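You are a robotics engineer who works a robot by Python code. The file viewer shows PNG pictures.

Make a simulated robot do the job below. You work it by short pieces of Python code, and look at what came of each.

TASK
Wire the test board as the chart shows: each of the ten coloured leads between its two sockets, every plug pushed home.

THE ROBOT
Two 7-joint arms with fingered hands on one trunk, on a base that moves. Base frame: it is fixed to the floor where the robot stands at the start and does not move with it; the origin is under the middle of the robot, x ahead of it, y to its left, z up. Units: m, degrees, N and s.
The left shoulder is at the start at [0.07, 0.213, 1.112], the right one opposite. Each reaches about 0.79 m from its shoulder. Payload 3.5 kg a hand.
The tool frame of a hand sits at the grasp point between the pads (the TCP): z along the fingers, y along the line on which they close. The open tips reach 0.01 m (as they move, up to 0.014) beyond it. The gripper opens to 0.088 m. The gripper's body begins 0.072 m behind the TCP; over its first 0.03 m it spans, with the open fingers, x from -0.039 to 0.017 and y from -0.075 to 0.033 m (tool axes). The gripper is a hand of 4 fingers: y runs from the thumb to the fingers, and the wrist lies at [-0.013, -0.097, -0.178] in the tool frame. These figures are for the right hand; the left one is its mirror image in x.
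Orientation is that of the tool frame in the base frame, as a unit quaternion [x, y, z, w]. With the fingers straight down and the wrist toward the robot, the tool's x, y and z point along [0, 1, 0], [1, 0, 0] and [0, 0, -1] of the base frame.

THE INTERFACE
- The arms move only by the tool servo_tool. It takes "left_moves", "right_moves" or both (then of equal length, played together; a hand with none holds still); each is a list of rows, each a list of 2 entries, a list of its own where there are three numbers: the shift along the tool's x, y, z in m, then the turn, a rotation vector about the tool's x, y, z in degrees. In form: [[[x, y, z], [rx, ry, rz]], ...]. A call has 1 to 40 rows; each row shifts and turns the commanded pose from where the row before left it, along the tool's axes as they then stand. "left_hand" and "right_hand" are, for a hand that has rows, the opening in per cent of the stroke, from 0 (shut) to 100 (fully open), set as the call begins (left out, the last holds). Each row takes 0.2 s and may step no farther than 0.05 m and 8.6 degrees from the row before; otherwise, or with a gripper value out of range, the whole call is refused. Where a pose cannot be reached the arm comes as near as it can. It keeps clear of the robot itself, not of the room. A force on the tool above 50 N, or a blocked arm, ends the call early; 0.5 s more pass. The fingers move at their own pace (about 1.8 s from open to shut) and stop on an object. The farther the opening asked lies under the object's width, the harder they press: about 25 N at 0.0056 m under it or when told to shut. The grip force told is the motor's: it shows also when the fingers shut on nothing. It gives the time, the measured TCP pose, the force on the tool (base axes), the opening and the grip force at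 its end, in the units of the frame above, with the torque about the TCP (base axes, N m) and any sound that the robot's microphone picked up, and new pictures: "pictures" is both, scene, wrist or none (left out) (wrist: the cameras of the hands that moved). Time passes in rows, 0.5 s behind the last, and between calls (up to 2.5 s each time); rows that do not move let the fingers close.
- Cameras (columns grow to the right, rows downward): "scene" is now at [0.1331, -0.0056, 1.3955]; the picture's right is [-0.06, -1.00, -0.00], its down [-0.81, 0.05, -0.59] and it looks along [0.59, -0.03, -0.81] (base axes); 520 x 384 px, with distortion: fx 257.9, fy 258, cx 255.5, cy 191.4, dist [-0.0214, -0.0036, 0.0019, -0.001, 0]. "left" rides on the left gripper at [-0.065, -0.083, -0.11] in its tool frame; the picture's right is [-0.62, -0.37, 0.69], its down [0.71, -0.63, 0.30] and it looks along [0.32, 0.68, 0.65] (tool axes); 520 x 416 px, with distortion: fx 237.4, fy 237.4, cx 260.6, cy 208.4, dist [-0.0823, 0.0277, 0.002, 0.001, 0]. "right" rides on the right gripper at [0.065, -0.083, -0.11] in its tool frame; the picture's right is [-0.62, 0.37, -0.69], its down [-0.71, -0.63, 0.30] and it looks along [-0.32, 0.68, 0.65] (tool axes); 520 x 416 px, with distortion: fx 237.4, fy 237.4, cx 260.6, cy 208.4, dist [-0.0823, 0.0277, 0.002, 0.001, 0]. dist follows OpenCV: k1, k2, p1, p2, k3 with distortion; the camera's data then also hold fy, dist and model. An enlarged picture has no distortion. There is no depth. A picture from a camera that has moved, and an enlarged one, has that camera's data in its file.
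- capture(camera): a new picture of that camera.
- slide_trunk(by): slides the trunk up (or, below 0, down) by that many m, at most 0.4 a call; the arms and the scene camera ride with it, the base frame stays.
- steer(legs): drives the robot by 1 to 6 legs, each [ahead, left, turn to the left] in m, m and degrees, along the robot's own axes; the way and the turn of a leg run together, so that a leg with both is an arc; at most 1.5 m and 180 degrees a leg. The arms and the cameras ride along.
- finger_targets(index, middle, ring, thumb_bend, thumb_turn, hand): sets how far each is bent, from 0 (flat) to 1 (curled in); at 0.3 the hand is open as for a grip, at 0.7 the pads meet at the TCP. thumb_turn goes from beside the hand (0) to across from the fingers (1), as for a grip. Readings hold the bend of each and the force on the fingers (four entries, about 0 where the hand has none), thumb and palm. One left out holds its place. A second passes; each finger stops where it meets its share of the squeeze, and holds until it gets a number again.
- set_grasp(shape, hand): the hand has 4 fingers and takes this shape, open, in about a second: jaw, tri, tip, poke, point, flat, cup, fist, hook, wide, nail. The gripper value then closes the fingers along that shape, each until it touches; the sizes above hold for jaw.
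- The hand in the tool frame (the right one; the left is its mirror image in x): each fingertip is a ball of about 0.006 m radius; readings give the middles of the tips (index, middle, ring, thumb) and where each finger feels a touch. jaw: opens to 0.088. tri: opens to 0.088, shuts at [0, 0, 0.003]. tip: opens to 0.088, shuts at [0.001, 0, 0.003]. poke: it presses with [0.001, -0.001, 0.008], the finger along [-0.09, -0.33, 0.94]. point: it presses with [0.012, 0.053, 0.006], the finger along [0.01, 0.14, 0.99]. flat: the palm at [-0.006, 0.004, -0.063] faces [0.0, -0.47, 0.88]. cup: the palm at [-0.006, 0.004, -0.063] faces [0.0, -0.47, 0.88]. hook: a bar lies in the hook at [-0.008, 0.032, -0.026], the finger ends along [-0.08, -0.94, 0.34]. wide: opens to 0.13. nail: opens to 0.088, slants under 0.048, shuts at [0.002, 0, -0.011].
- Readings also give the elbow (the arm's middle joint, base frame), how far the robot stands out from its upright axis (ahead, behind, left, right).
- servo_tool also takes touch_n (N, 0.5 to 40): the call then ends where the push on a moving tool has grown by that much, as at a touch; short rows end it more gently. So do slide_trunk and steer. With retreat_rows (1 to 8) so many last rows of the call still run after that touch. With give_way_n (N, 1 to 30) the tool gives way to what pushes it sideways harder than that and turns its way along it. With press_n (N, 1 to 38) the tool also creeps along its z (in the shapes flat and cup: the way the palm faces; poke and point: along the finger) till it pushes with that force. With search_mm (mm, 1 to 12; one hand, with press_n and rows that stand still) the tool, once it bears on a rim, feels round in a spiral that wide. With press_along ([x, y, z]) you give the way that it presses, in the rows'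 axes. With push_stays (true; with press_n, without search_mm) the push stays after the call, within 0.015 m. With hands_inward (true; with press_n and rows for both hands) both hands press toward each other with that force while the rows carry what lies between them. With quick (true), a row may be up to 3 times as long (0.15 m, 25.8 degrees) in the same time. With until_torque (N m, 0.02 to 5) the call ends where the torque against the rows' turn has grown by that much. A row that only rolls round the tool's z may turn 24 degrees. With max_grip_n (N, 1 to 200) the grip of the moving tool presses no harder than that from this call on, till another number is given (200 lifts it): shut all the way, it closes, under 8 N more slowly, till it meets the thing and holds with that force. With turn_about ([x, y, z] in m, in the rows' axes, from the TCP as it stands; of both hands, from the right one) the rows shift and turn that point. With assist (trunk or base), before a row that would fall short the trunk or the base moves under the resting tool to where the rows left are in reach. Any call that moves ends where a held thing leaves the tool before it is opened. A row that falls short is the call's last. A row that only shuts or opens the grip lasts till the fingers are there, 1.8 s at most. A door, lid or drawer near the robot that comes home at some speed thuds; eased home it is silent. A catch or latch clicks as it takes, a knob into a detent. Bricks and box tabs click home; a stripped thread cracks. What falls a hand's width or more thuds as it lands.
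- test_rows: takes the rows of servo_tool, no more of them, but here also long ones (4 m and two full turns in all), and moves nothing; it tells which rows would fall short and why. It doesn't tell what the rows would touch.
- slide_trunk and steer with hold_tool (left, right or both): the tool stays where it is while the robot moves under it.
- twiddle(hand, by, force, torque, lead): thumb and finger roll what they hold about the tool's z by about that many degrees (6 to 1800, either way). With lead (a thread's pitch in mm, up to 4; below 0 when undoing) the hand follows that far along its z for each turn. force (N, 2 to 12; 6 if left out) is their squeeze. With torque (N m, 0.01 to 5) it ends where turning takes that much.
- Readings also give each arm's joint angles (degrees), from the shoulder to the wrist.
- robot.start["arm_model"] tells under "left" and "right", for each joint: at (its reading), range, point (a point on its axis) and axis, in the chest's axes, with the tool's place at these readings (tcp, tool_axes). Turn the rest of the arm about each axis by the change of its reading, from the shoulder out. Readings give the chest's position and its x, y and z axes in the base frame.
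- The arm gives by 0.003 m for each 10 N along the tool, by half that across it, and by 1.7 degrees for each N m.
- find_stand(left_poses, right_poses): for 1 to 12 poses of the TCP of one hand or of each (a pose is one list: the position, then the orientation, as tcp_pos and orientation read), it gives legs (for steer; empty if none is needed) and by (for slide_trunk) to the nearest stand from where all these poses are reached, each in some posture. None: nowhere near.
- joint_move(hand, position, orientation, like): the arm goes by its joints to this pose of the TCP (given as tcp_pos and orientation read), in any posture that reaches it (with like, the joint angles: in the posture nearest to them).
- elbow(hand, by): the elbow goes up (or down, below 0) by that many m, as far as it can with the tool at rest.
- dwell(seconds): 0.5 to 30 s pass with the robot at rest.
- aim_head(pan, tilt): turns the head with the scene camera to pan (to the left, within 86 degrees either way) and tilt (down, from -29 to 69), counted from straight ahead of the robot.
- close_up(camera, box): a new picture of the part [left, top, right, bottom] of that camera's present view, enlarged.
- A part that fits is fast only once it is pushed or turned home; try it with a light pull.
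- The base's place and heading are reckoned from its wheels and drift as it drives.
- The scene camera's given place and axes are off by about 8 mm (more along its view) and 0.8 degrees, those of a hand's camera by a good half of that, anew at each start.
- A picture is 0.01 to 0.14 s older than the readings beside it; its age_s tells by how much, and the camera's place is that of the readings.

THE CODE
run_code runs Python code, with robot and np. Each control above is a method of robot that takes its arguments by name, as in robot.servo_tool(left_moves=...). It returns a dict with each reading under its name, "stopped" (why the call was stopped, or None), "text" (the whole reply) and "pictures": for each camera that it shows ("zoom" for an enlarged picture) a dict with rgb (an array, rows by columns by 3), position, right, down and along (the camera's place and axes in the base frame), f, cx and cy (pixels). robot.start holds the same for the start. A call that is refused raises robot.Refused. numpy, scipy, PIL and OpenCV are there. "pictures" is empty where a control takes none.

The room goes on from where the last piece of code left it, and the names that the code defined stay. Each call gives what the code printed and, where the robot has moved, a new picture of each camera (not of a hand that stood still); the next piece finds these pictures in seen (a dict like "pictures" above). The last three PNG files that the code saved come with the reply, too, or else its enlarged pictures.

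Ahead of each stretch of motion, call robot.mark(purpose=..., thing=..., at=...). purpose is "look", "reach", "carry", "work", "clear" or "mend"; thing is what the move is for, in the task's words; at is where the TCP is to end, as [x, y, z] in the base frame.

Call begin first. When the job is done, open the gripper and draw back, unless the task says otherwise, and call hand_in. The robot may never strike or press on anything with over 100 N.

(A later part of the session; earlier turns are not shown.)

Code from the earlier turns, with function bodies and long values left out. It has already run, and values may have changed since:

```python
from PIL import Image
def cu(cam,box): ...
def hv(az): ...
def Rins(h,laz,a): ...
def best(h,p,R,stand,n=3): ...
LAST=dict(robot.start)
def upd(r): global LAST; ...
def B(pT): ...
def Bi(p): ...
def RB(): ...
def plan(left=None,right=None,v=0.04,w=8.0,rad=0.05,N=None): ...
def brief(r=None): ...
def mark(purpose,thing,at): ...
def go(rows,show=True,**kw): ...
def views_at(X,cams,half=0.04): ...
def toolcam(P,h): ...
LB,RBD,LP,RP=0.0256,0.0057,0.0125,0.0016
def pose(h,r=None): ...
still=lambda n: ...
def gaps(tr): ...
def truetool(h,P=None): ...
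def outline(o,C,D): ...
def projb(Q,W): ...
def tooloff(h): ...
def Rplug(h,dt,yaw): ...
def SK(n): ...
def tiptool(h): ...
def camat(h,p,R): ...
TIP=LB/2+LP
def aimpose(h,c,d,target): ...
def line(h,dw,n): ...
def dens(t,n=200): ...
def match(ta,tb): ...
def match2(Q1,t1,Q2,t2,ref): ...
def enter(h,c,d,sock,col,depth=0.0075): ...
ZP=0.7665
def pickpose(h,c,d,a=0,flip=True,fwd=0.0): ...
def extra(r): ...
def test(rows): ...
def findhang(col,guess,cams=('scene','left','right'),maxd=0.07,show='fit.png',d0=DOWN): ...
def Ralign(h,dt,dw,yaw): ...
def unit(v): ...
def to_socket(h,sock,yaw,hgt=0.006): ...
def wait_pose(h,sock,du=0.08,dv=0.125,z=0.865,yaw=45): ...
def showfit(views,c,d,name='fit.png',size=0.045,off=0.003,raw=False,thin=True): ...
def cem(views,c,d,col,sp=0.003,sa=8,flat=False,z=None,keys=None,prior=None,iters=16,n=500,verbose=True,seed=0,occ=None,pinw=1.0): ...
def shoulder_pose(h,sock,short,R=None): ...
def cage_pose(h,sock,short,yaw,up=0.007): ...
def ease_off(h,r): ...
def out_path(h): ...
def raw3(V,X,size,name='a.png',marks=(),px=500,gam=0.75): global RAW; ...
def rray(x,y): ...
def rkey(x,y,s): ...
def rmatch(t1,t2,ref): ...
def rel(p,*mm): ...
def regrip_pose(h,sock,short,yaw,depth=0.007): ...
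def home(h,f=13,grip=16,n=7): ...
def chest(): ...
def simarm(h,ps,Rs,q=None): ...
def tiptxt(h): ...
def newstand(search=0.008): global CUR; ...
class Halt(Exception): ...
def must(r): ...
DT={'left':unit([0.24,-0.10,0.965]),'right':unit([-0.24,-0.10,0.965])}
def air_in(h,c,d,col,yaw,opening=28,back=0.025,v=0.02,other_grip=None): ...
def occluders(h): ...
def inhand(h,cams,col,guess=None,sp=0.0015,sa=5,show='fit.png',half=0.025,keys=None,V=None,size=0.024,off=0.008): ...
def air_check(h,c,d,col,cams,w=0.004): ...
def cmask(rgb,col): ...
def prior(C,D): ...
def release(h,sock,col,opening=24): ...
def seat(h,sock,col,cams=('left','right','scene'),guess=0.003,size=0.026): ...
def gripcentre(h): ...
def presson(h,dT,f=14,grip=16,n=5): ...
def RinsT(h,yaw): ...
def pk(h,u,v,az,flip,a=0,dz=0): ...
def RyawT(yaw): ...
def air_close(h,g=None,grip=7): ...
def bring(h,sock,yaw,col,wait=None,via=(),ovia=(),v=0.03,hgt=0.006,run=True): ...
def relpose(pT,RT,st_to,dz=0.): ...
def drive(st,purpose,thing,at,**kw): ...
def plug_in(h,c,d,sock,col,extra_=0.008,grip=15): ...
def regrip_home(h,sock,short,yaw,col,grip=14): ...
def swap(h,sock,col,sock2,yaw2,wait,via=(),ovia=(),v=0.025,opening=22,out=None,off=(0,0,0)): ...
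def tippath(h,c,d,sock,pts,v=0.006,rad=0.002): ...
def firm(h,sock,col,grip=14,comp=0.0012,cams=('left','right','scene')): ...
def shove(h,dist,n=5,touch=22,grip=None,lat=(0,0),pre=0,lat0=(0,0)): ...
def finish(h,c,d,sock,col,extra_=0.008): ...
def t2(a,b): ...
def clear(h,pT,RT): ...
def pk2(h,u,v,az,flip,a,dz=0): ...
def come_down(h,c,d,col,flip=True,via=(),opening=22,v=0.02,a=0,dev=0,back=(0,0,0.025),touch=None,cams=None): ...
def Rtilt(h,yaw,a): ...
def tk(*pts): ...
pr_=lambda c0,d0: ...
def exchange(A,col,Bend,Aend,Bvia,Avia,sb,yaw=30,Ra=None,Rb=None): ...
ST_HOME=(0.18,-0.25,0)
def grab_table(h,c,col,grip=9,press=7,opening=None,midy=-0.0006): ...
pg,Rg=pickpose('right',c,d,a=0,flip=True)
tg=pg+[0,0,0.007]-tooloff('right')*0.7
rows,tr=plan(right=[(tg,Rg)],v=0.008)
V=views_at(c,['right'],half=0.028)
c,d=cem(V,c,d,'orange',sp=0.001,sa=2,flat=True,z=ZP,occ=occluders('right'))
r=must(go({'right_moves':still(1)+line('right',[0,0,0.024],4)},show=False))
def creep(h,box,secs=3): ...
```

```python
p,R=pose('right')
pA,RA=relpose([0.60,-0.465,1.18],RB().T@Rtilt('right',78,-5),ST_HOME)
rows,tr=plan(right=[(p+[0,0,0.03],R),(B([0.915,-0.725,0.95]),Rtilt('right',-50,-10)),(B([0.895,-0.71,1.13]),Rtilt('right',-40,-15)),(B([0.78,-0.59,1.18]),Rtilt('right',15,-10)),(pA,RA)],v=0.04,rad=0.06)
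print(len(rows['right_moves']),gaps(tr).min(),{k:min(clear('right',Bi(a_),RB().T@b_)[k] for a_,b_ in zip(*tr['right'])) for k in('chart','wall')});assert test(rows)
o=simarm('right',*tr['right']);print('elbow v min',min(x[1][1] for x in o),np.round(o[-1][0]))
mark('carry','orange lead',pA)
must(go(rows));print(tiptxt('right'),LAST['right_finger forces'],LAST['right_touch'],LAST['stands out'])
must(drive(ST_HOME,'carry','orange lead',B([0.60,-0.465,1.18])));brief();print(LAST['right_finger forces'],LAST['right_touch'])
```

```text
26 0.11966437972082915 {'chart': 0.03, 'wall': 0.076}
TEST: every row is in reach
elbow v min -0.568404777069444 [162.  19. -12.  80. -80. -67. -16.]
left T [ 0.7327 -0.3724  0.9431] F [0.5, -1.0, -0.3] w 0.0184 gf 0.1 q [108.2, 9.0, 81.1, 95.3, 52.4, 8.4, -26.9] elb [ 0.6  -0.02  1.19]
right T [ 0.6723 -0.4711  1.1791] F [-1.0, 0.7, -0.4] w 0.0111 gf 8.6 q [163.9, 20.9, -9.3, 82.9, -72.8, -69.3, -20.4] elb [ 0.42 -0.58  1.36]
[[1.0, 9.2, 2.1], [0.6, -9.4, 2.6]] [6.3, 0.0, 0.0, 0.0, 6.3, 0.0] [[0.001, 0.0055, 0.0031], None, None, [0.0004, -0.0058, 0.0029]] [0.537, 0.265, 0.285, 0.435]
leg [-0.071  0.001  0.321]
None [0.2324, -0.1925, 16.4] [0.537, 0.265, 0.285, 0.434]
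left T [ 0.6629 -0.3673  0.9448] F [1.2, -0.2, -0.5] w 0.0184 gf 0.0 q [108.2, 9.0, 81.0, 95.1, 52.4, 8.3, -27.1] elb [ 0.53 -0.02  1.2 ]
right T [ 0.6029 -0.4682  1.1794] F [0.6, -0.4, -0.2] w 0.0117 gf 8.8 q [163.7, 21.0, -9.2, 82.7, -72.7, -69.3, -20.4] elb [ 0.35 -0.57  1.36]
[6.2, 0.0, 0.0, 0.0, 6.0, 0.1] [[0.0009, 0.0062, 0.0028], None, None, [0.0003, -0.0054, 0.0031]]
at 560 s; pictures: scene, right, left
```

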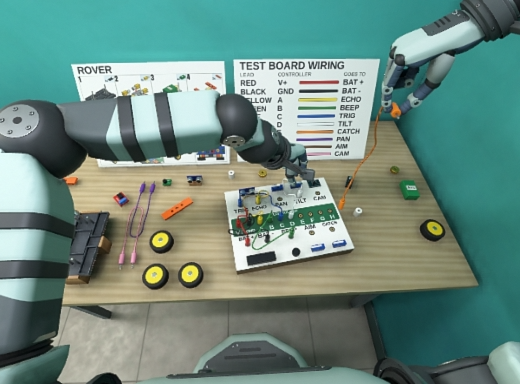

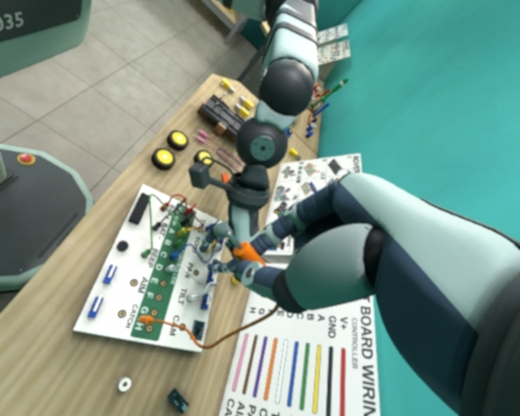

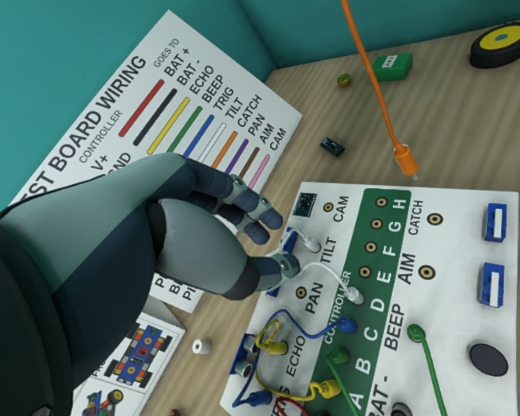

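```python
newstand(0.008)
c,d,V=findhang('orange',B([0.66,-0.475,0.885]))
```

```text
stand 6 8 sockets, shift mm [1.1 0.6] -> [-5.21  3.2   0.57] rms 0.04
stand 6 8 sockets, shift mm [ 0.1 -0.1] -> [-5.08  2.88  0.59] rms 0.02
blob [ 0.6629 -0.4711  0.881 ] miss [0.6 0.2 0.7]
cem [26.0, 32.9, 22.7] T [ 0.6631 -0.4717  0.8789] dirT [-0.066 -0.002 -0.998]
at 563 s; pictures: fit.png
```

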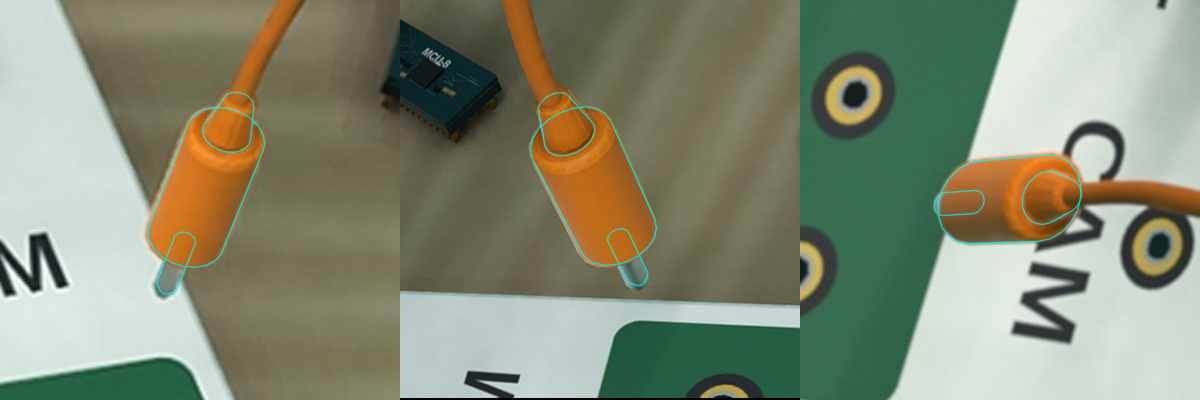

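```python
DT['left']=unit([0.29,-0.10,0.952])
Rg=air_in('left',c,d,'orange',-30)
c,d,g=air_check('left',c,d,'orange',['left','right'])
```

```text
rows 10 gap 0.109
TEST: every row is in reach
cem [15.9, 22.6] T [ 0.665  -0.4702  0.8789] dirT [-0.06  -0.002 -0.998]
moved mm [1.4 2.  0.1] grip point in tool mm [1.7 1.2 1.7] d [ 0.2918 -0.0942  0.9518] tips [[-7.3, 17.6, 3.2], [7.3, 19.0, 2.5], [-0.1, -18.9, 2.2]]
at 566 s; pictures: scene, left, fit.png
```

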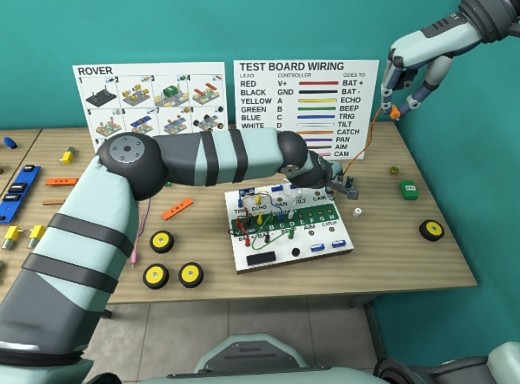

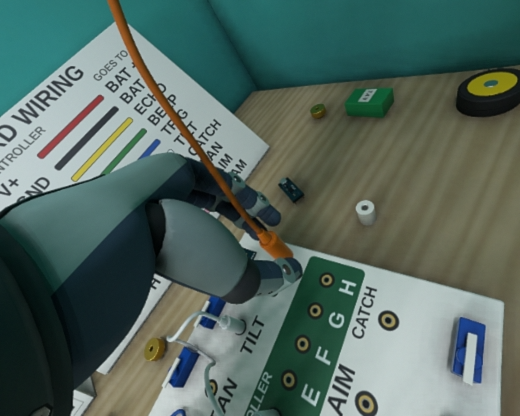

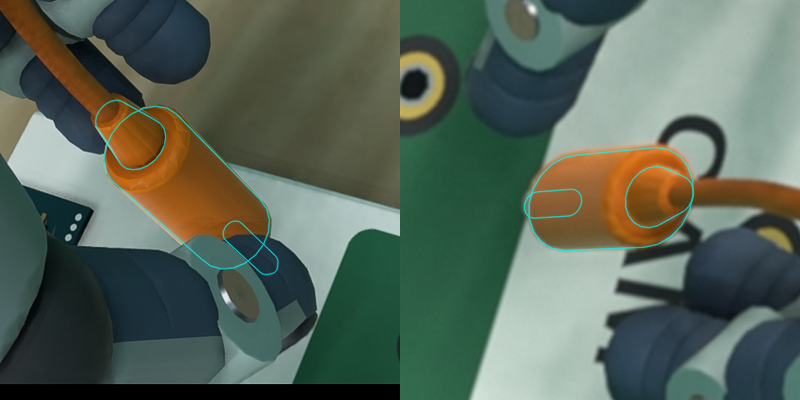

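```python
air_close('left',g,grip=7)
g_,rr=gripcentre('left');print(g_,rr);assert 0.008<rr<0.0118
Ra=Rtilt('right',70,-5)
rows,tr=plan(right=[(B([0.60,-0.555,1.09]),Ra),(B([0.605,-0.525,0.995]),Ra)],v=0.03)
o=simarm('right',*tr['right']);ev=min(x[1][1] for x in o);print('elbow v',ev);assert ev>-0.70
exchange('right','orange',[0.66,-0.41,1.125],[0.605,-0.525,0.995],[0.68,-0.405,0.98],[0.60,-0.555,1.09],[0.665,-0.535,0.915],Ra=Ra,Rb=Rplug('left',DT['left'],-30))
print(LAST['stands out'])
```

```text
shut w 0.0054 4.2 [2.3, 1.4, 0.0, 0.1, 3.2, 0.0] [[-7.9, 6.3, 2.9], [7.0, 6.0, 3.3], [-0.5, -9.9, 1.8]]
[-0.0006 -0.0001  0.0027] 0.009738943346351964
elbow v -0.5748556482794046
gap 0.086 dist [0.29 0.27 0.25 0.22 0.2  0.18 0.16 0.15 0.15 0.16 0.18 0.18]
TEST: every row is in reach
left [[-8.0, 6.0, 3.2], [7.9, 4.6, 3.0], [1.4, -8.1, 1.8]] 6.5
TEST: every row is in reach
left T [ 0.6619 -0.4091  1.1237] F [0.8, -0.3, -0.6] w 0.0015 gf 7.2 q [124.8, 3.3, 92.4, 80.6, 60.7, -6.8, -24.8] elb [ 0.49 -0.05  1.28]
right T [ 0.666  -0.5347  0.9147] F [-0.5, 0.8, -0.6] w 0.0797 gf 0.1 q [139.6, 16.9, -28.8, 104.2, -48.1, -16.7, -36.1] elb [ 0.45 -0.56  1.3 ]
left [[-8.8, 4.9, 3.3], [8.0, 1.9, 1.8], [0.4, -5.9, 1.5]]
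[0.554, 0.265, 0.271, 0.466]
at 576 s; pictures: scene, right, left
```

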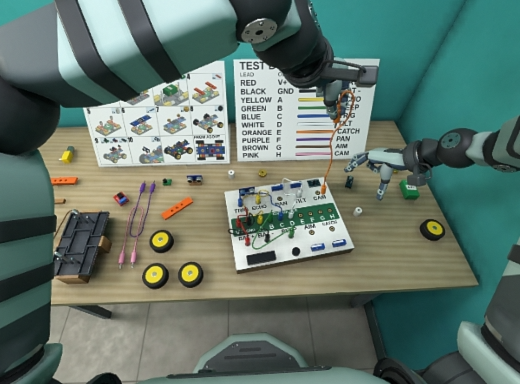

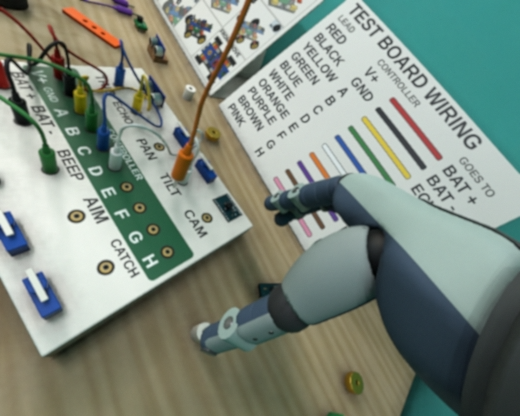

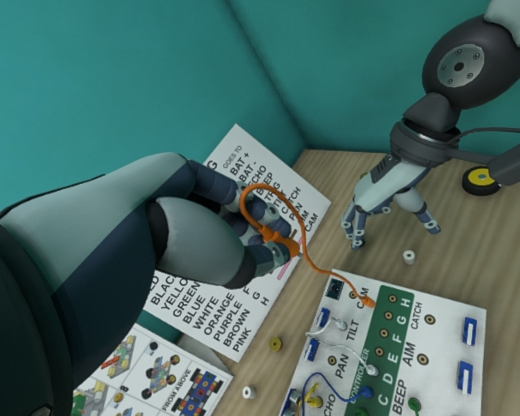

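```python
print(LAST['left_touch'],LAST['left_finger forces'])
ci,di,Vi=inhand('left',['left','scene'],'orange',sp=0.003,sa=10,show='a.png',size=0.03)
c,d,V=findhang('orange',B([0.675,-0.445,0.895]))
```

```text
[[-0.0087, 0.0051, 0.0029], [0.0038, 0.0021, 0.0025], None, [0.0004, -0.0015, 0.0024]] [4.8, 2.5, 0.0, 0.0, 4.8, 0.0]
cem [14.8, 18.7] T [ 0.663  -0.4138  1.1149] dirT [-0.159 -0.105 -0.982]
left in hand c [-0.0007  0.0034  0.0087] d [ 0.124  -0.1849  0.9749] tip [ 0.0024 -0.0013  0.0334] depth from rear mm 7.1
blob [ 0.664  -0.4446  0.8923] miss [1.6 2.2 1.1]
cem [22.4, 18.2, 26.4] T [ 0.664  -0.4456  0.8891] dirT [-0.053 -0.145 -0.988]
at 577 s; pictures: a.png, fit.png
```

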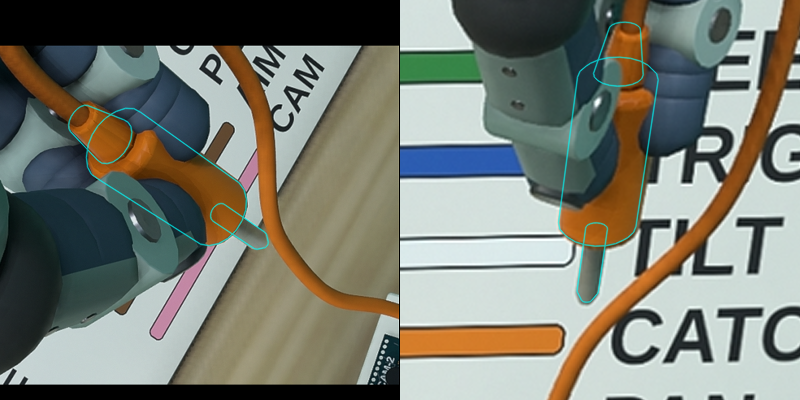

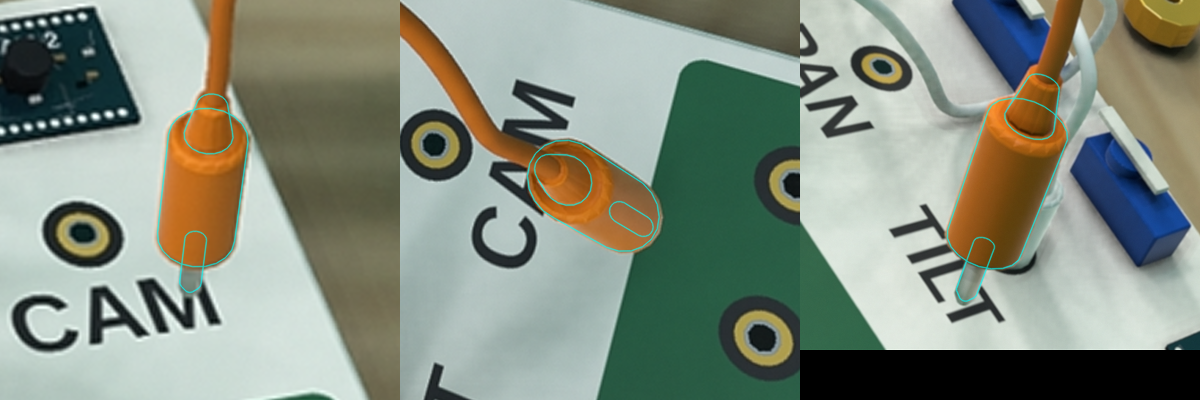

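```python
Rg=air_in('right',c,d,'orange',30)
c,d,g=air_check('right',c,d,'orange',['left','right']);print(tiptxt('left'),LAST['left_finger forces'])
```

```text
rows 8 gap 0.088
TEST: every row is in reach
cem [19.7, 22.2] T [ 0.6636 -0.4464  0.8894] dirT [-0.077 -0.165 -0.983]
moved mm [-0.2 -0.9  0.3] grip point in tool mm [ 0.7 -1.1  1.5] d [-0.3076 -0.1276  0.9429] tips [[7.3, 17.0, 3.2], [-7.2, 17.7, 2.7], [-0.4, -18.6, 1.9]]
[[-8.8, 4.9, 3.3], [8.0, 1.9, 1.8], [0.4, -5.9, 1.5]] [4.8, 2.6, 0.0, 0.0, 4.8, 0.0]
at 579 s; pictures: scene, right, fit.png
```

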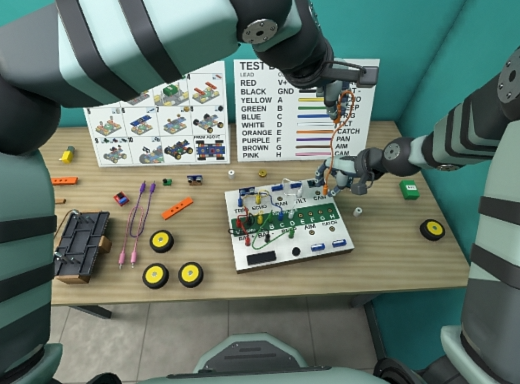

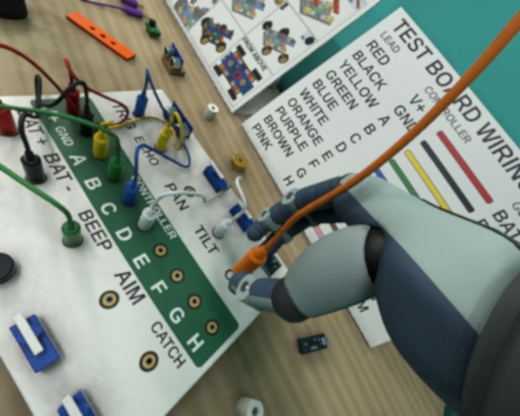

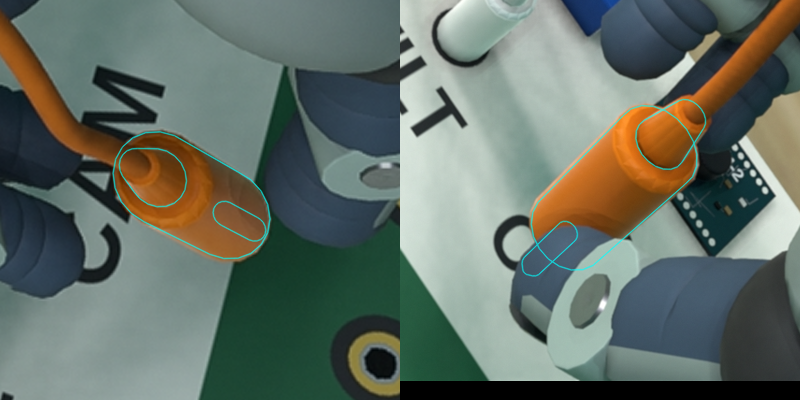

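```python
air_close('right',g,grip=6)
bring('left','E',-20,'orange',wait=wait_pose('right','E',du=0.055,dv=0.135,z=0.875),via=[[0.65,-0.385,1.0],[0.648,-0.40,0.89]],ovia=[[0.685,-0.51,0.895]])
c,d,V=inhand('left',['right','left'],'orange',sp=0.002,sa=7)
print('tip',np.round((Bi(c+d*TIP)-Bi(SK('E')))*1000,1))
raw3(V,c+d*(TIP-0.006),0.018,'a.png',marks=[c+d*TIP,SK('E')],gam=0.7)
```

```text
shut w 0.0062 6.3 [2.5, 3.6, 0.1, 0.1, 5.8, 0.1] [[6.2, 8.2, 2.5], [-7.2, 7.4, 2.3], [-0.3, -9.4, 1.7]]
13 gap 0.079 dist [0.23, 0.21, 0.2, 0.18, 0.16, 0.15, 0.13, 0.13, 0.13, 0.13, 0.15, 0.15, 0.16]
TEST: every row is in reach
left T [ 0.6424 -0.3949  0.8368] F [-0.2, -0.6, 0.1] w 0.0015 gf 7.2 q [101.5, -6.4, 66.7, 98.7, 51.9, 39.5, -6.7] elb [ 0.53 -0.1   1.15]
right T [ 0.7024 -0.5338  0.8759] F [-0.7, 0.5, 0.0] w 0.0063 gf 5.9 q [127.4, 20.2, -24.2, 91.0, -53.9, -17.0, -47.5] elb [ 0.48 -0.58  1.25]
[[-8.8, 4.9, 3.3], [7.9, 1.8, 1.0], [-0.6, -4.5, 1.4]] [[6.2, 8.2, 2.5], [-8.3, 8.1, 3.4], [-0.3, -9.4, 1.7]]
cem [19.5, 9.2] T [ 0.6471 -0.3964  0.8276] dirT [ 0.031 -0.03  -0.999]
left in hand c [0.0001 0.0034 0.0088] d [ 0.1064 -0.1479  0.9833] tip [ 0.0028 -0.0004  0.0337] depth from rear mm 6.7
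tip [-0.2  0.4  5.8]
at 583 s; pictures: scene, right, left, fit.png, a.png
```

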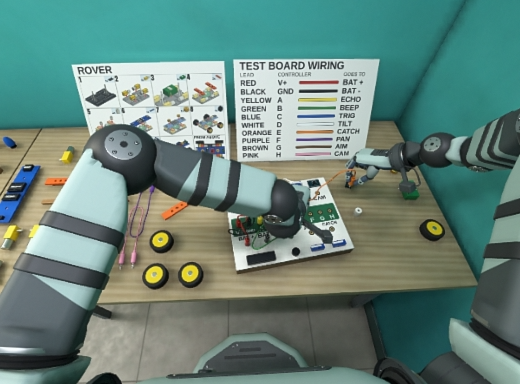

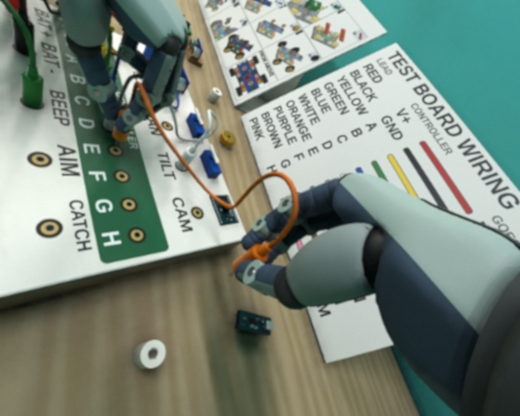

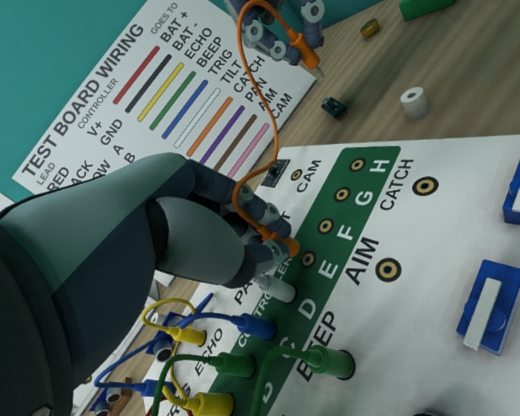

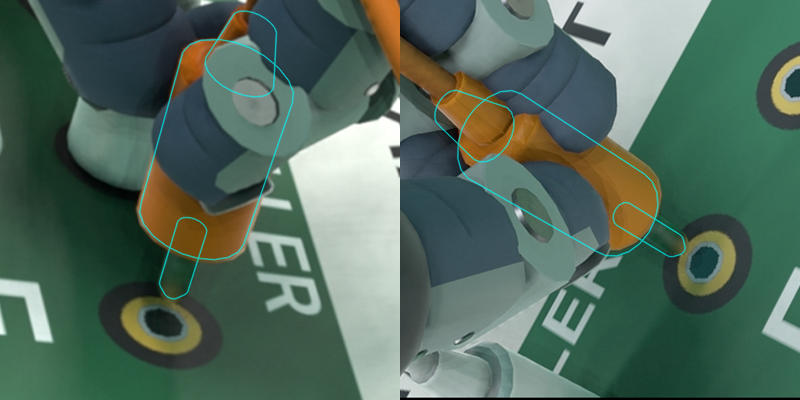

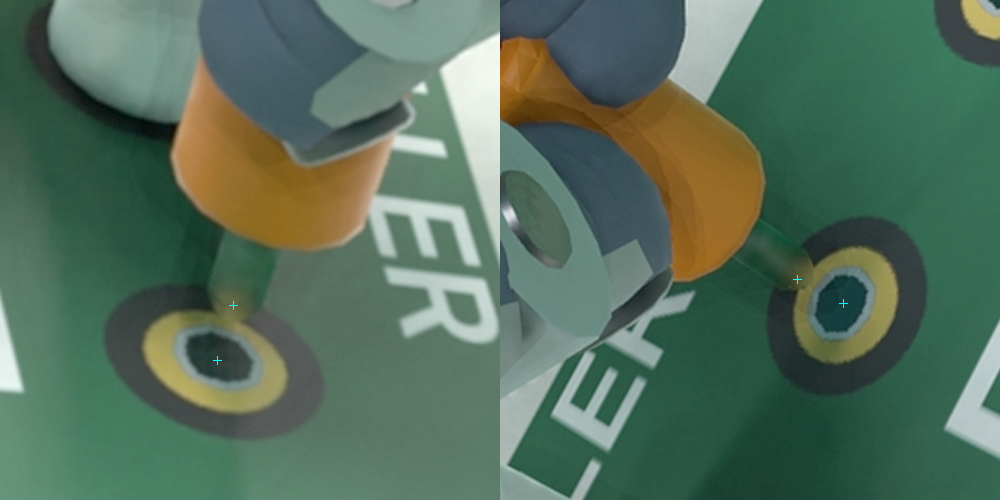

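```python
sunk,pg=enter('left',c,d,'E','orange',depth=0.0085)
assert sunk>0.005
c,d,V=seat('left','E','orange',cams=('left','right'),guess=0.006)
assert (c+d*LB/2)[2]-SK('E')[2]<0.0085
mark('work','orange lead',pose('left')[0])
r=go({'left_moves':still(3)},show=False,left_hand=20)
c,d,V=seat('left','E','orange',cams=('left','right'),guess=0.006)
short=(c+d*LB/2)[2]-SK('E')[2]
assert 0.003<short<0.009 and d[2]<-0.995
ok=regrip_home('left','E',short,-20,'orange')
```

```text
rows 8 tip depth mm 7.8 F [-0.4, 2.5, 4.3]
cem [6.3, 14.6] T [ 0.6487 -0.3972  0.8147] dirT [-0.036 -0.008 -0.999]
short mm 5.4 lean deg 2.1
cem [19.4, 25.2] T [ 0.6476 -0.3983  0.8163] dirT [ 0.016  0.035 -0.999]
short mm 6.9 lean deg 2.2
[ 2.5 -1.6  3.3]
[[-7.7, 7.0, 2.5], [8.3, 6.3, 3.2], [0.3, -10.4, 1.2]] [5.2, 6.2, 0.1, 0.0, 9.4, 0.0] [0.3, 0.0, 0.3] (array([0.    , 0.    , 0.0023]), np.float64(0.010373690079763248))
>> heard: snap
moved [ 0.6  0.2 -7.4] F [ 0.1  4.1 13.8] [[-8.0, 7.0, 4.6], [6.9, 5.6, 2.6], [-0.4, -9.4, 2.2]] [10.2, 15.5, 0.1, 0.0, 15.5, 0.0]
snap True
at 591 s; pictures: scene, left, fit.png
```

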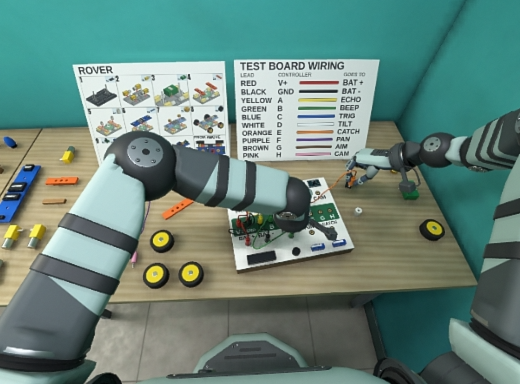

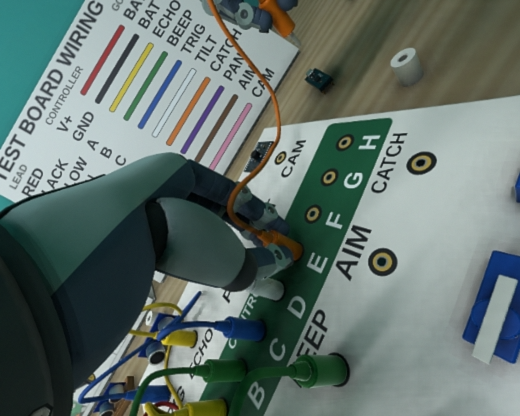

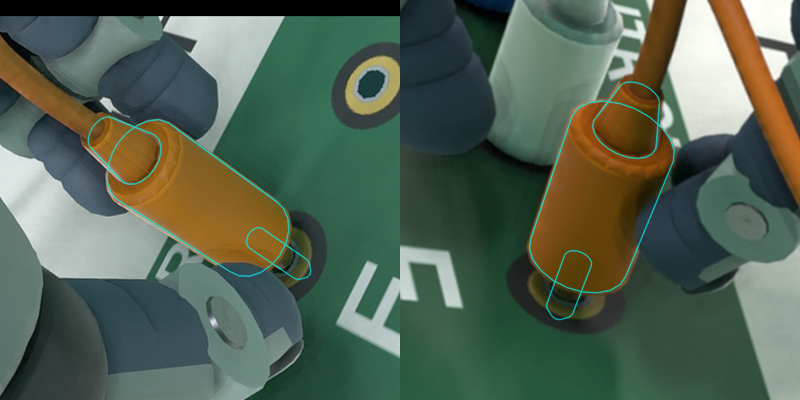

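```python
ci,di,Vi=inhand('right',['left','right','scene'],'orange',sa=5,show='b.png')
swap('left','E','orange','CATCH',35,wait_pose('left','CATCH',du=0.07,dv=0.13,z=0.905),via=[[0.64,-0.53,0.885]],opening=20)
c,d,V=inhand('right',['left','right','scene'],'orange',sa=4)
print('tip',np.round((Bi(c+d*TIP)-Bi(SK('CATCH')))*1000,1))
raw3(V,c+d*(TIP-0.006),0.018,'a.png',marks=[c+d*TIP,SK('CATCH')],gam=0.8,px=450)
```

```text
cem [20.8, 16.5, 18.9] T [ 0.7025 -0.5294  0.8701] dirT [ 0.047 -0.034 -0.998]
right in hand c [0.0002 0.0008 0.0062] d [-0.1882 -0.087   0.9783] tip [-0.0046 -0.0014  0.0309] depth from rear mm 9.7
eased F [1.3, 3.3, -0.1]
10 gap 0.102
TEST: every row is in reach
left T [ 0.674  -0.3432  0.9058] F [-0.5, -0.3, 0.5] w 0.0193 gf 0.1 q [107.9, 15.4, 68.9, 102.1, 32.9, 13.8, -46.9] elb [0.52 0.02 1.19]
right T [ 0.6028 -0.4735  0.8346] F [0.0, 0.3, 0.6] w 0.0048 gf 6.0 q [130.2, 16.0, -25.4, 122.8, -51.1, 6.3, -58.5] elb [ 0.48 -0.56  1.27]
[[6.7, 9.1, 2.1], [-6.7, 8.5, 3.1], [-0.3, -9.2, 1.7]]
cem [21.0, 15.2, 12.8] T [ 0.6049 -0.4718  0.828 ] dirT [-0.036 -0.005 -0.999]
right in hand c [-0.0002  0.002   0.0071] d [-0.173  -0.1162  0.978 ] tip [-0.0046 -0.0009  0.0319] depth from rear mm 8.8
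tip [-0.9  2.5  6.2]
at 595 s; pictures: scene, right, left, b.png, fit.png, a.png
```

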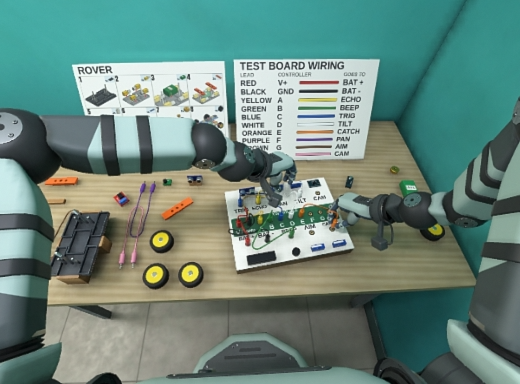

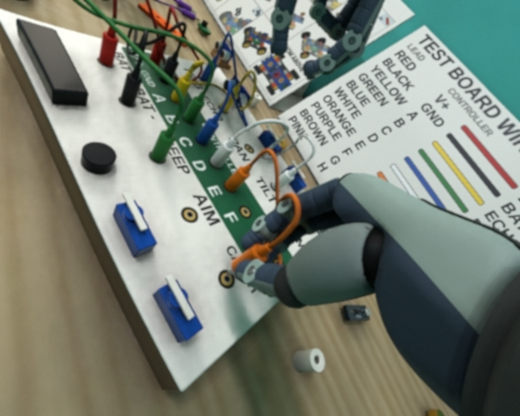

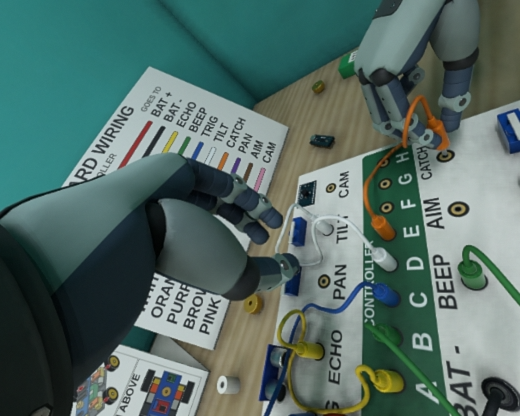

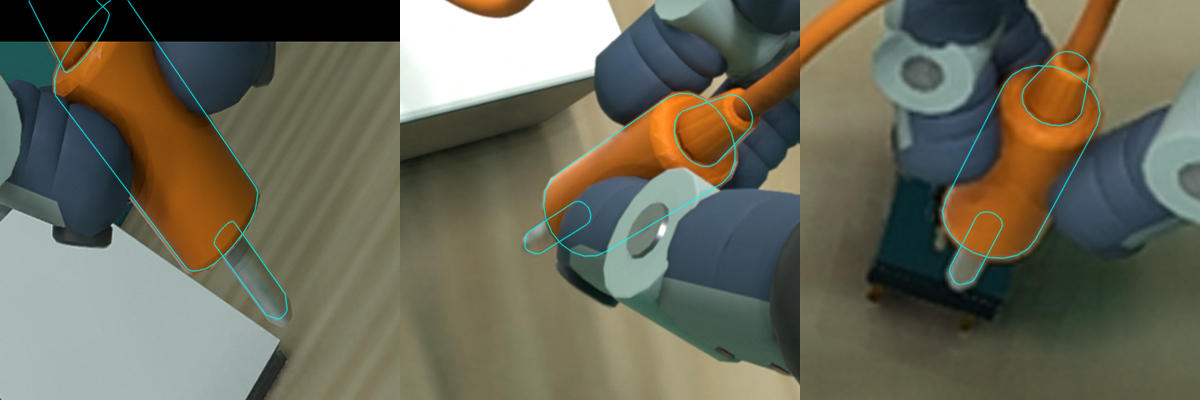

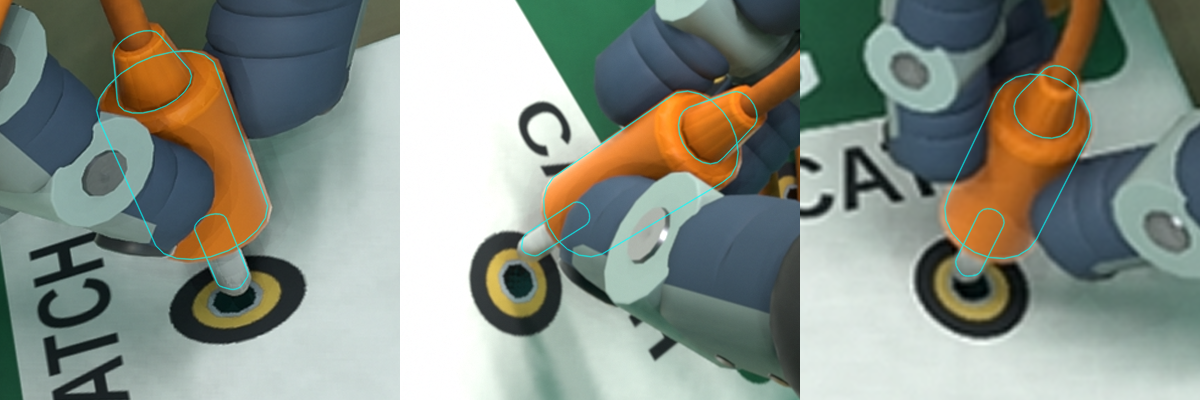

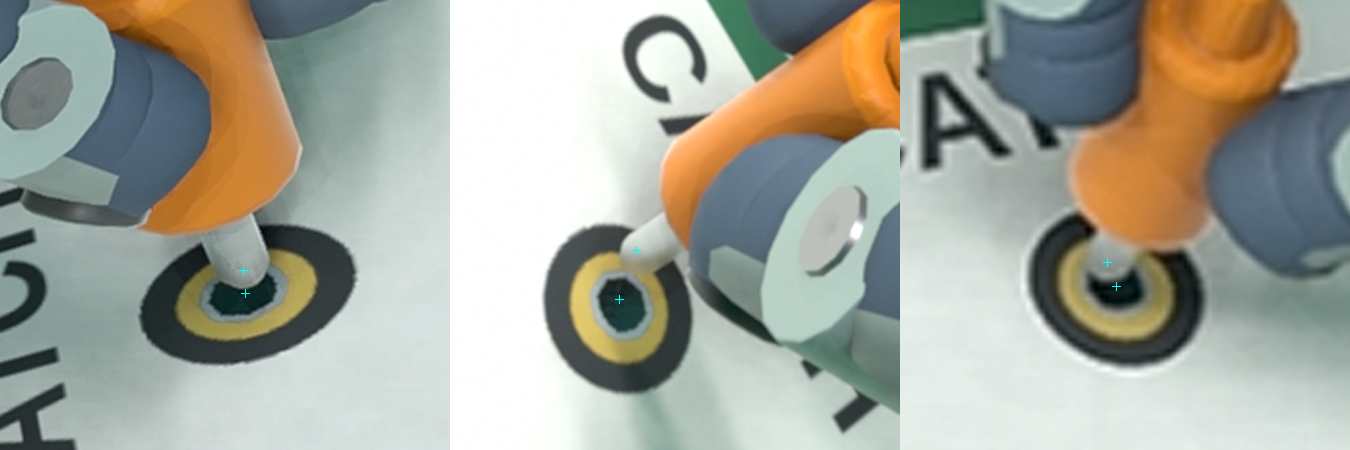

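```python
c,d,V=inhand('right',None,'orange',V=V,keys=[rkey(247,277,TIP),rkey(632,256,TIP),rkey(1107,270,TIP)],sp=0.0008,sa=2,show=None)
def seatit(h,c,d,sock,col,yaw,fit=None,cams=('left','right','scene')):
    fit=fit or col
    sunk,pg=enter(h,c,d,sock,col)
    if sunk<0.004: print('did not enter');return False
    c,d=firm(h,sock,fit,cams=cams)
    ff=LAST[h+'_finger forces'];short=(c+d*LB/2)[2]-SK(sock)[2]
    if min(ff[0],ff[1])<2 or d[2]>-0.995 or not 0.002<short<0.009: print('poor hold or lean');return False
    return finish(h,c,d,sock,col)
ok=seatit('right',c,d,'CATCH','orange',35)
```

```text
cem [21.1, 14.8, 11.6] T [ 0.6049 -0.4721  0.8275] dirT [-0.041  0.001 -0.999]
right in hand c [-0.0006  0.0018  0.0076] d [-0.165  -0.1167  0.9794] tip [-0.0048 -0.0011  0.0324] depth from rear mm 8.2
rows 8 tip depth mm 6.4 F [0.7, -0.1, 1.7]
firm [[6.7, 9.1, 2.1], [-8.8, 9.0, 2.7], [-0.1, -6.4, 2.2]] [7.1, 6.7, 0.1, 0.0, 12.2, 0.1] F [-0.1 -0.5  2.2]
cem [19.6, 18.4, 11.6] T [ 0.6053 -0.4745  0.8162] dirT [-0.018 -0.004 -1.   ]
short mm 6.9 lean deg 1.0
>> heard: snap
moved [ 0.5 -1.9 -9. ] F [-2.7 -1.6 14.2] [[6.4, 9.9, 3.2], [-9.0, 7.2, 2.5], [1.5, -6.6, 1.7]] [9.8, 9.0, 0.0, 0.0, 16.2, 0.0]
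snap True
at 599 s; pictures: scene, right, fit.png
```

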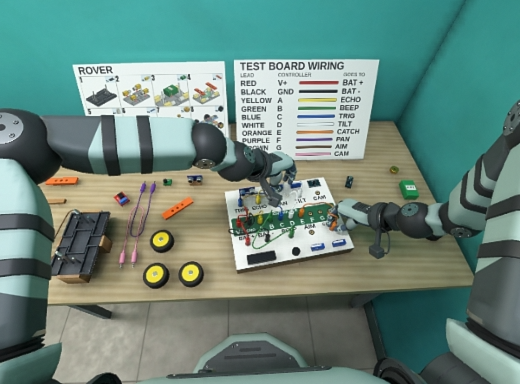

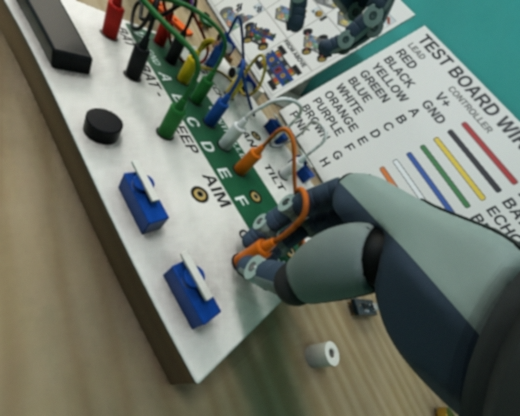

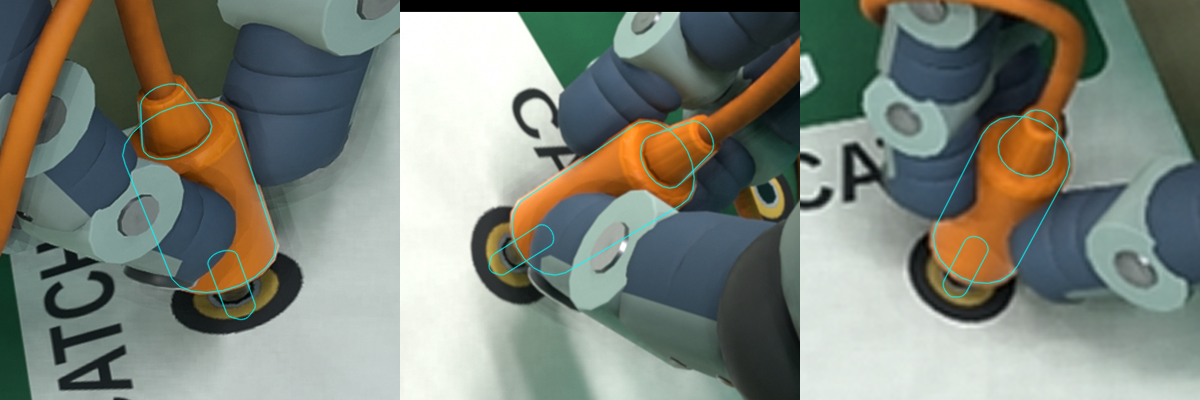

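```python
PP=[]
for c0 in([0.782,0.052,ZP],[0.78,0.022,ZP]):
    V=views_at(B(c0),['scene'],half=0.035)
    c,d=cem(V,B(c0),RB()@hv(-2),'purple',sp=0.003,sa=5,flat=True,z=ZP);PP.append((c,d,V))
showfit(PP[0][2],PP[0][0],PP[0][1],size=0.05)
assert np.linalg.norm(Bi(PP[0][0])[:2]-[0.782,0.052])<0.012
release('right','CATCH','orange')
c,d=PP[0][:2];pg,Rg=pickpose('left',c,d,flip=True)
p,R=pose('right');sbR=(B([0.665,-0.54,0.925]),RB()@Rins('right',-60,76))
rows,tr=plan(left=[(B([0.70,-0.27,0.935]),RyawT(-20)),(B([0.76,-0.05,0.91]),RyawT(60)),(pg+[0,0,0.06],Rg)],right=[(p+[0,0,0.03],R),(p+RB()@np.array([0.0,-0.02,0.08]),R),sbR],v=0.045,rad=0.04)
for k in rows: rows[k]=still(2)+rows[k]
print(len(rows['left_moves']),gaps(tr).min(),min(clear('left',Bi(a_),RB().T@b_)['chart'] for a_,b_ in zip(*tr['left'])));assert test(rows)
mark('reach','purple lead',pg+[0,0,0.06])
must(go(rows,right_hand=22))
```

```text
cem [26.7] T [0.7793 0.0586 0.7665] dirT [ 0.998 -0.064  0.   ]
cem [26.5] T [0.7774 0.0287 0.7665] dirT [ 0.999 -0.045  0.   ]
eased F [-0.1, 0.1, 0.0]
22 0.12137394888201594 0.098
TEST: every row is in reach
left T [0.7808 0.0583 0.8308] F [-0.6, -0.3, 0.3] w 0.0193 gf 0.1 q [102.3, 1.7, 23.8, 47.7, 72.2, -23.9, 37.7] elb [ 0.54 -0.04  1.14]
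right T [ 0.6662 -0.5391  0.9249] F [1.2, -0.9, 0.5] w 0.0203 gf 0.0 q [141.0, 16.7, -30.2, 104.0, -49.1, -18.0, -35.1] elb [ 0.44 -0.56  1.31]
at 607 s; pictures: scene, right, left, fit.png
```

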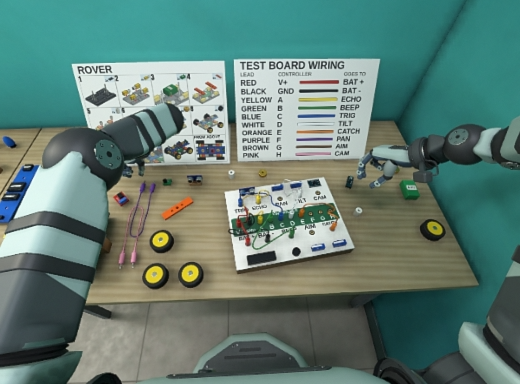

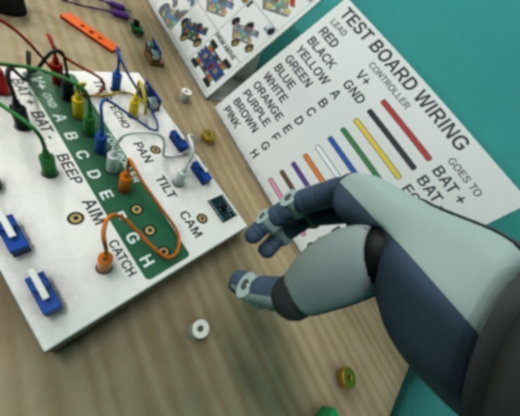

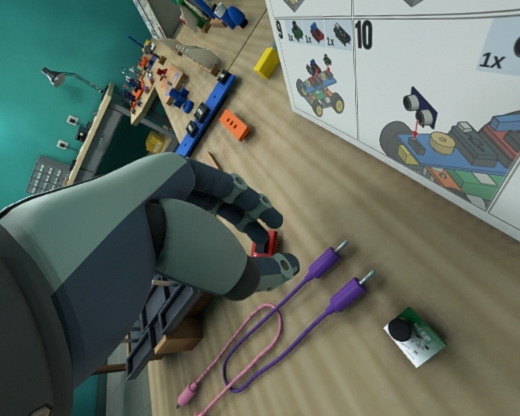

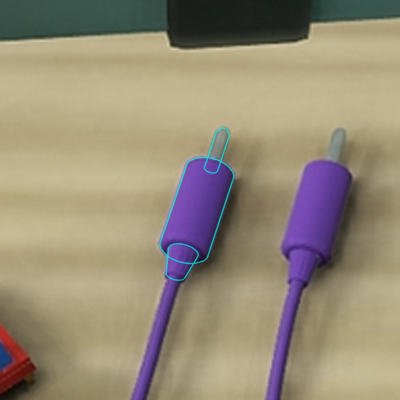

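```python
V=views_at(PP[0][0],['left'],half=0.03);c,d=cem(V,*PP[0][:2],'purple',sp=0.002,sa=3,flat=True,z=ZP,occ=occluders('left'))
c,d=come_down('left',c,d,'purple')
```

```text
cem [32.6] T [0.7778 0.0597 0.7665] dirT [ 0.998 -0.063  0.   ]
TEST: every row is in reach
clear {'chart': 0.077, 'wall': 0.764, 'table': 0.026}
left T [0.7786 0.0596 0.7856] F [-1.3, 0.8, 1.1] w 0.0194 gf 0.0 q [96.2, 1.4, 23.3, 44.8, 69.2, -21.9, 40.9] elb [ 0.54 -0.04  1.11]
right T [ 0.6664 -0.5387  0.925 ] F [-0.5, 0.7, -0.2] w 0.0203 gf 0.0 q [141.0, 16.7, -30.2, 104.0, -49.0, -18.0, -35.0] elb [ 0.44 -0.56  1.31]
cem [24.2] T [0.7781 0.0588 0.7665] dirT [ 0.997 -0.072  0.   ]
shift mm [ 0.3 -0.8  0. ] in tool [ 0.1 -1.3 17.5] [-1.   -0.01  0.  ] [[-0.7, 11.9, 1.8], [0.3, -14.2, 2.1]]
at 610 s; pictures: scene, left, fit.png
```

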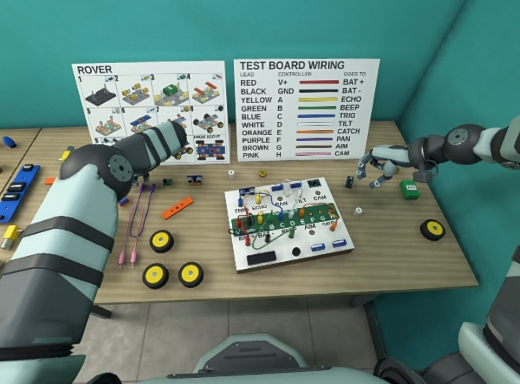

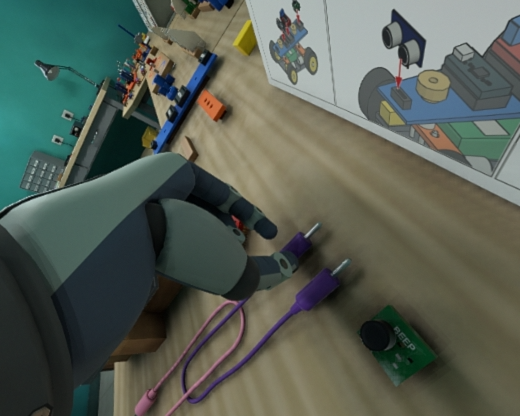

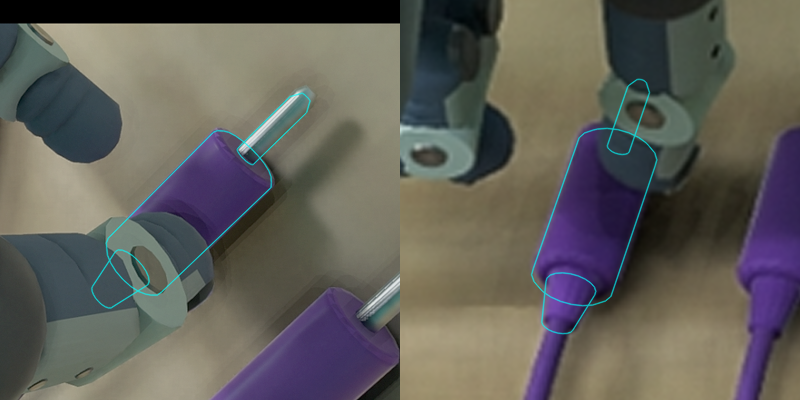

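```python
grab_table('left',c,'purple',press=3.5,grip=9)
```

```text
down F [0.6, -0.5, 5.2] [2.2, 0.0, 0.0, 0.0, 3.1, 0.0] ball z 0.7673 [[0.1, 15.2, 2.8], [-0.6, -16.2, 2.7]]
shut w 0.0027 F [-1.1, 1.7, 5.6] [6.6, 0.0, 0.0, 0.0, 1.0, 0.1] [[-0.1, 11.3, 5.2], [0.8, -11.2, 3.1]] [[-0.0021, 0.0134, 0.0098], None, None, [-0.0001, -0.0051, 0.0049]]
at 613 s; pictures: scene, left
```

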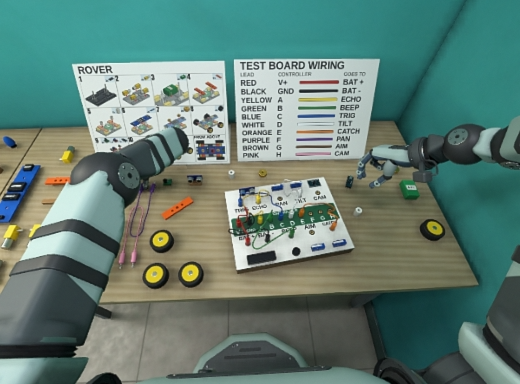

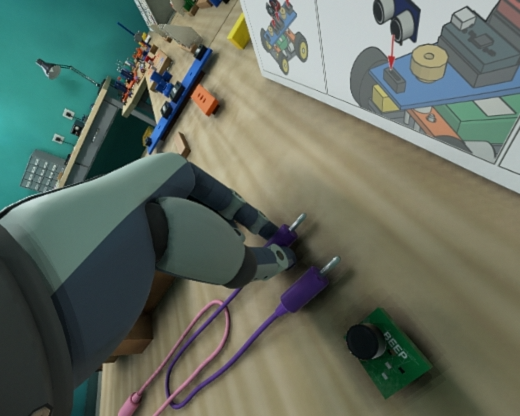

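```python
p,R=pose('left')
top=B([0.755,0.045,1.12]);Rt=RyawT(60)
rows,tr=plan(left=[(p+[0,0,0.03],R),(B([0.765,0.052,0.92]),R),(top,Rt)],v=0.03,rad=0.03)
rows['left_moves']=still(1)+rows['left_moves']
assert test(rows)
mark('carry','purple lead',top)
must(go(rows));print(tiptxt('left'),LAST['left_finger forces'],LAST['left_touch'])
```

```text
TEST: every row is in reach
left T [0.7547 0.045  1.1185] F [0.1, 0.0, -0.7] w 0.0045 gf 9.3 q [146.2, 2.1, 16.2, 70.4, 65.0, -38.7, 11.8] elb [ 0.43 -0.04  1.34]
right T [ 0.6665 -0.5387  0.925 ] F [0.4, -0.2, -0.2] w 0.0203 gf 0.0 q [140.7, 16.7, -30.1, 103.9, -49.0, -17.9, -35.0] elb [ 0.44 -0.56  1.31]
[[-0.8, 9.0, 4.0], [-0.5, -9.7, 2.1]] [8.4, 0.0, 0.0, 0.0, 8.2, 0.1] [[-0.0009, 0.0054, 0.0043], None, None, [0.0004, -0.0059, 0.0034]]
at 617 s; pictures: scene, left
```

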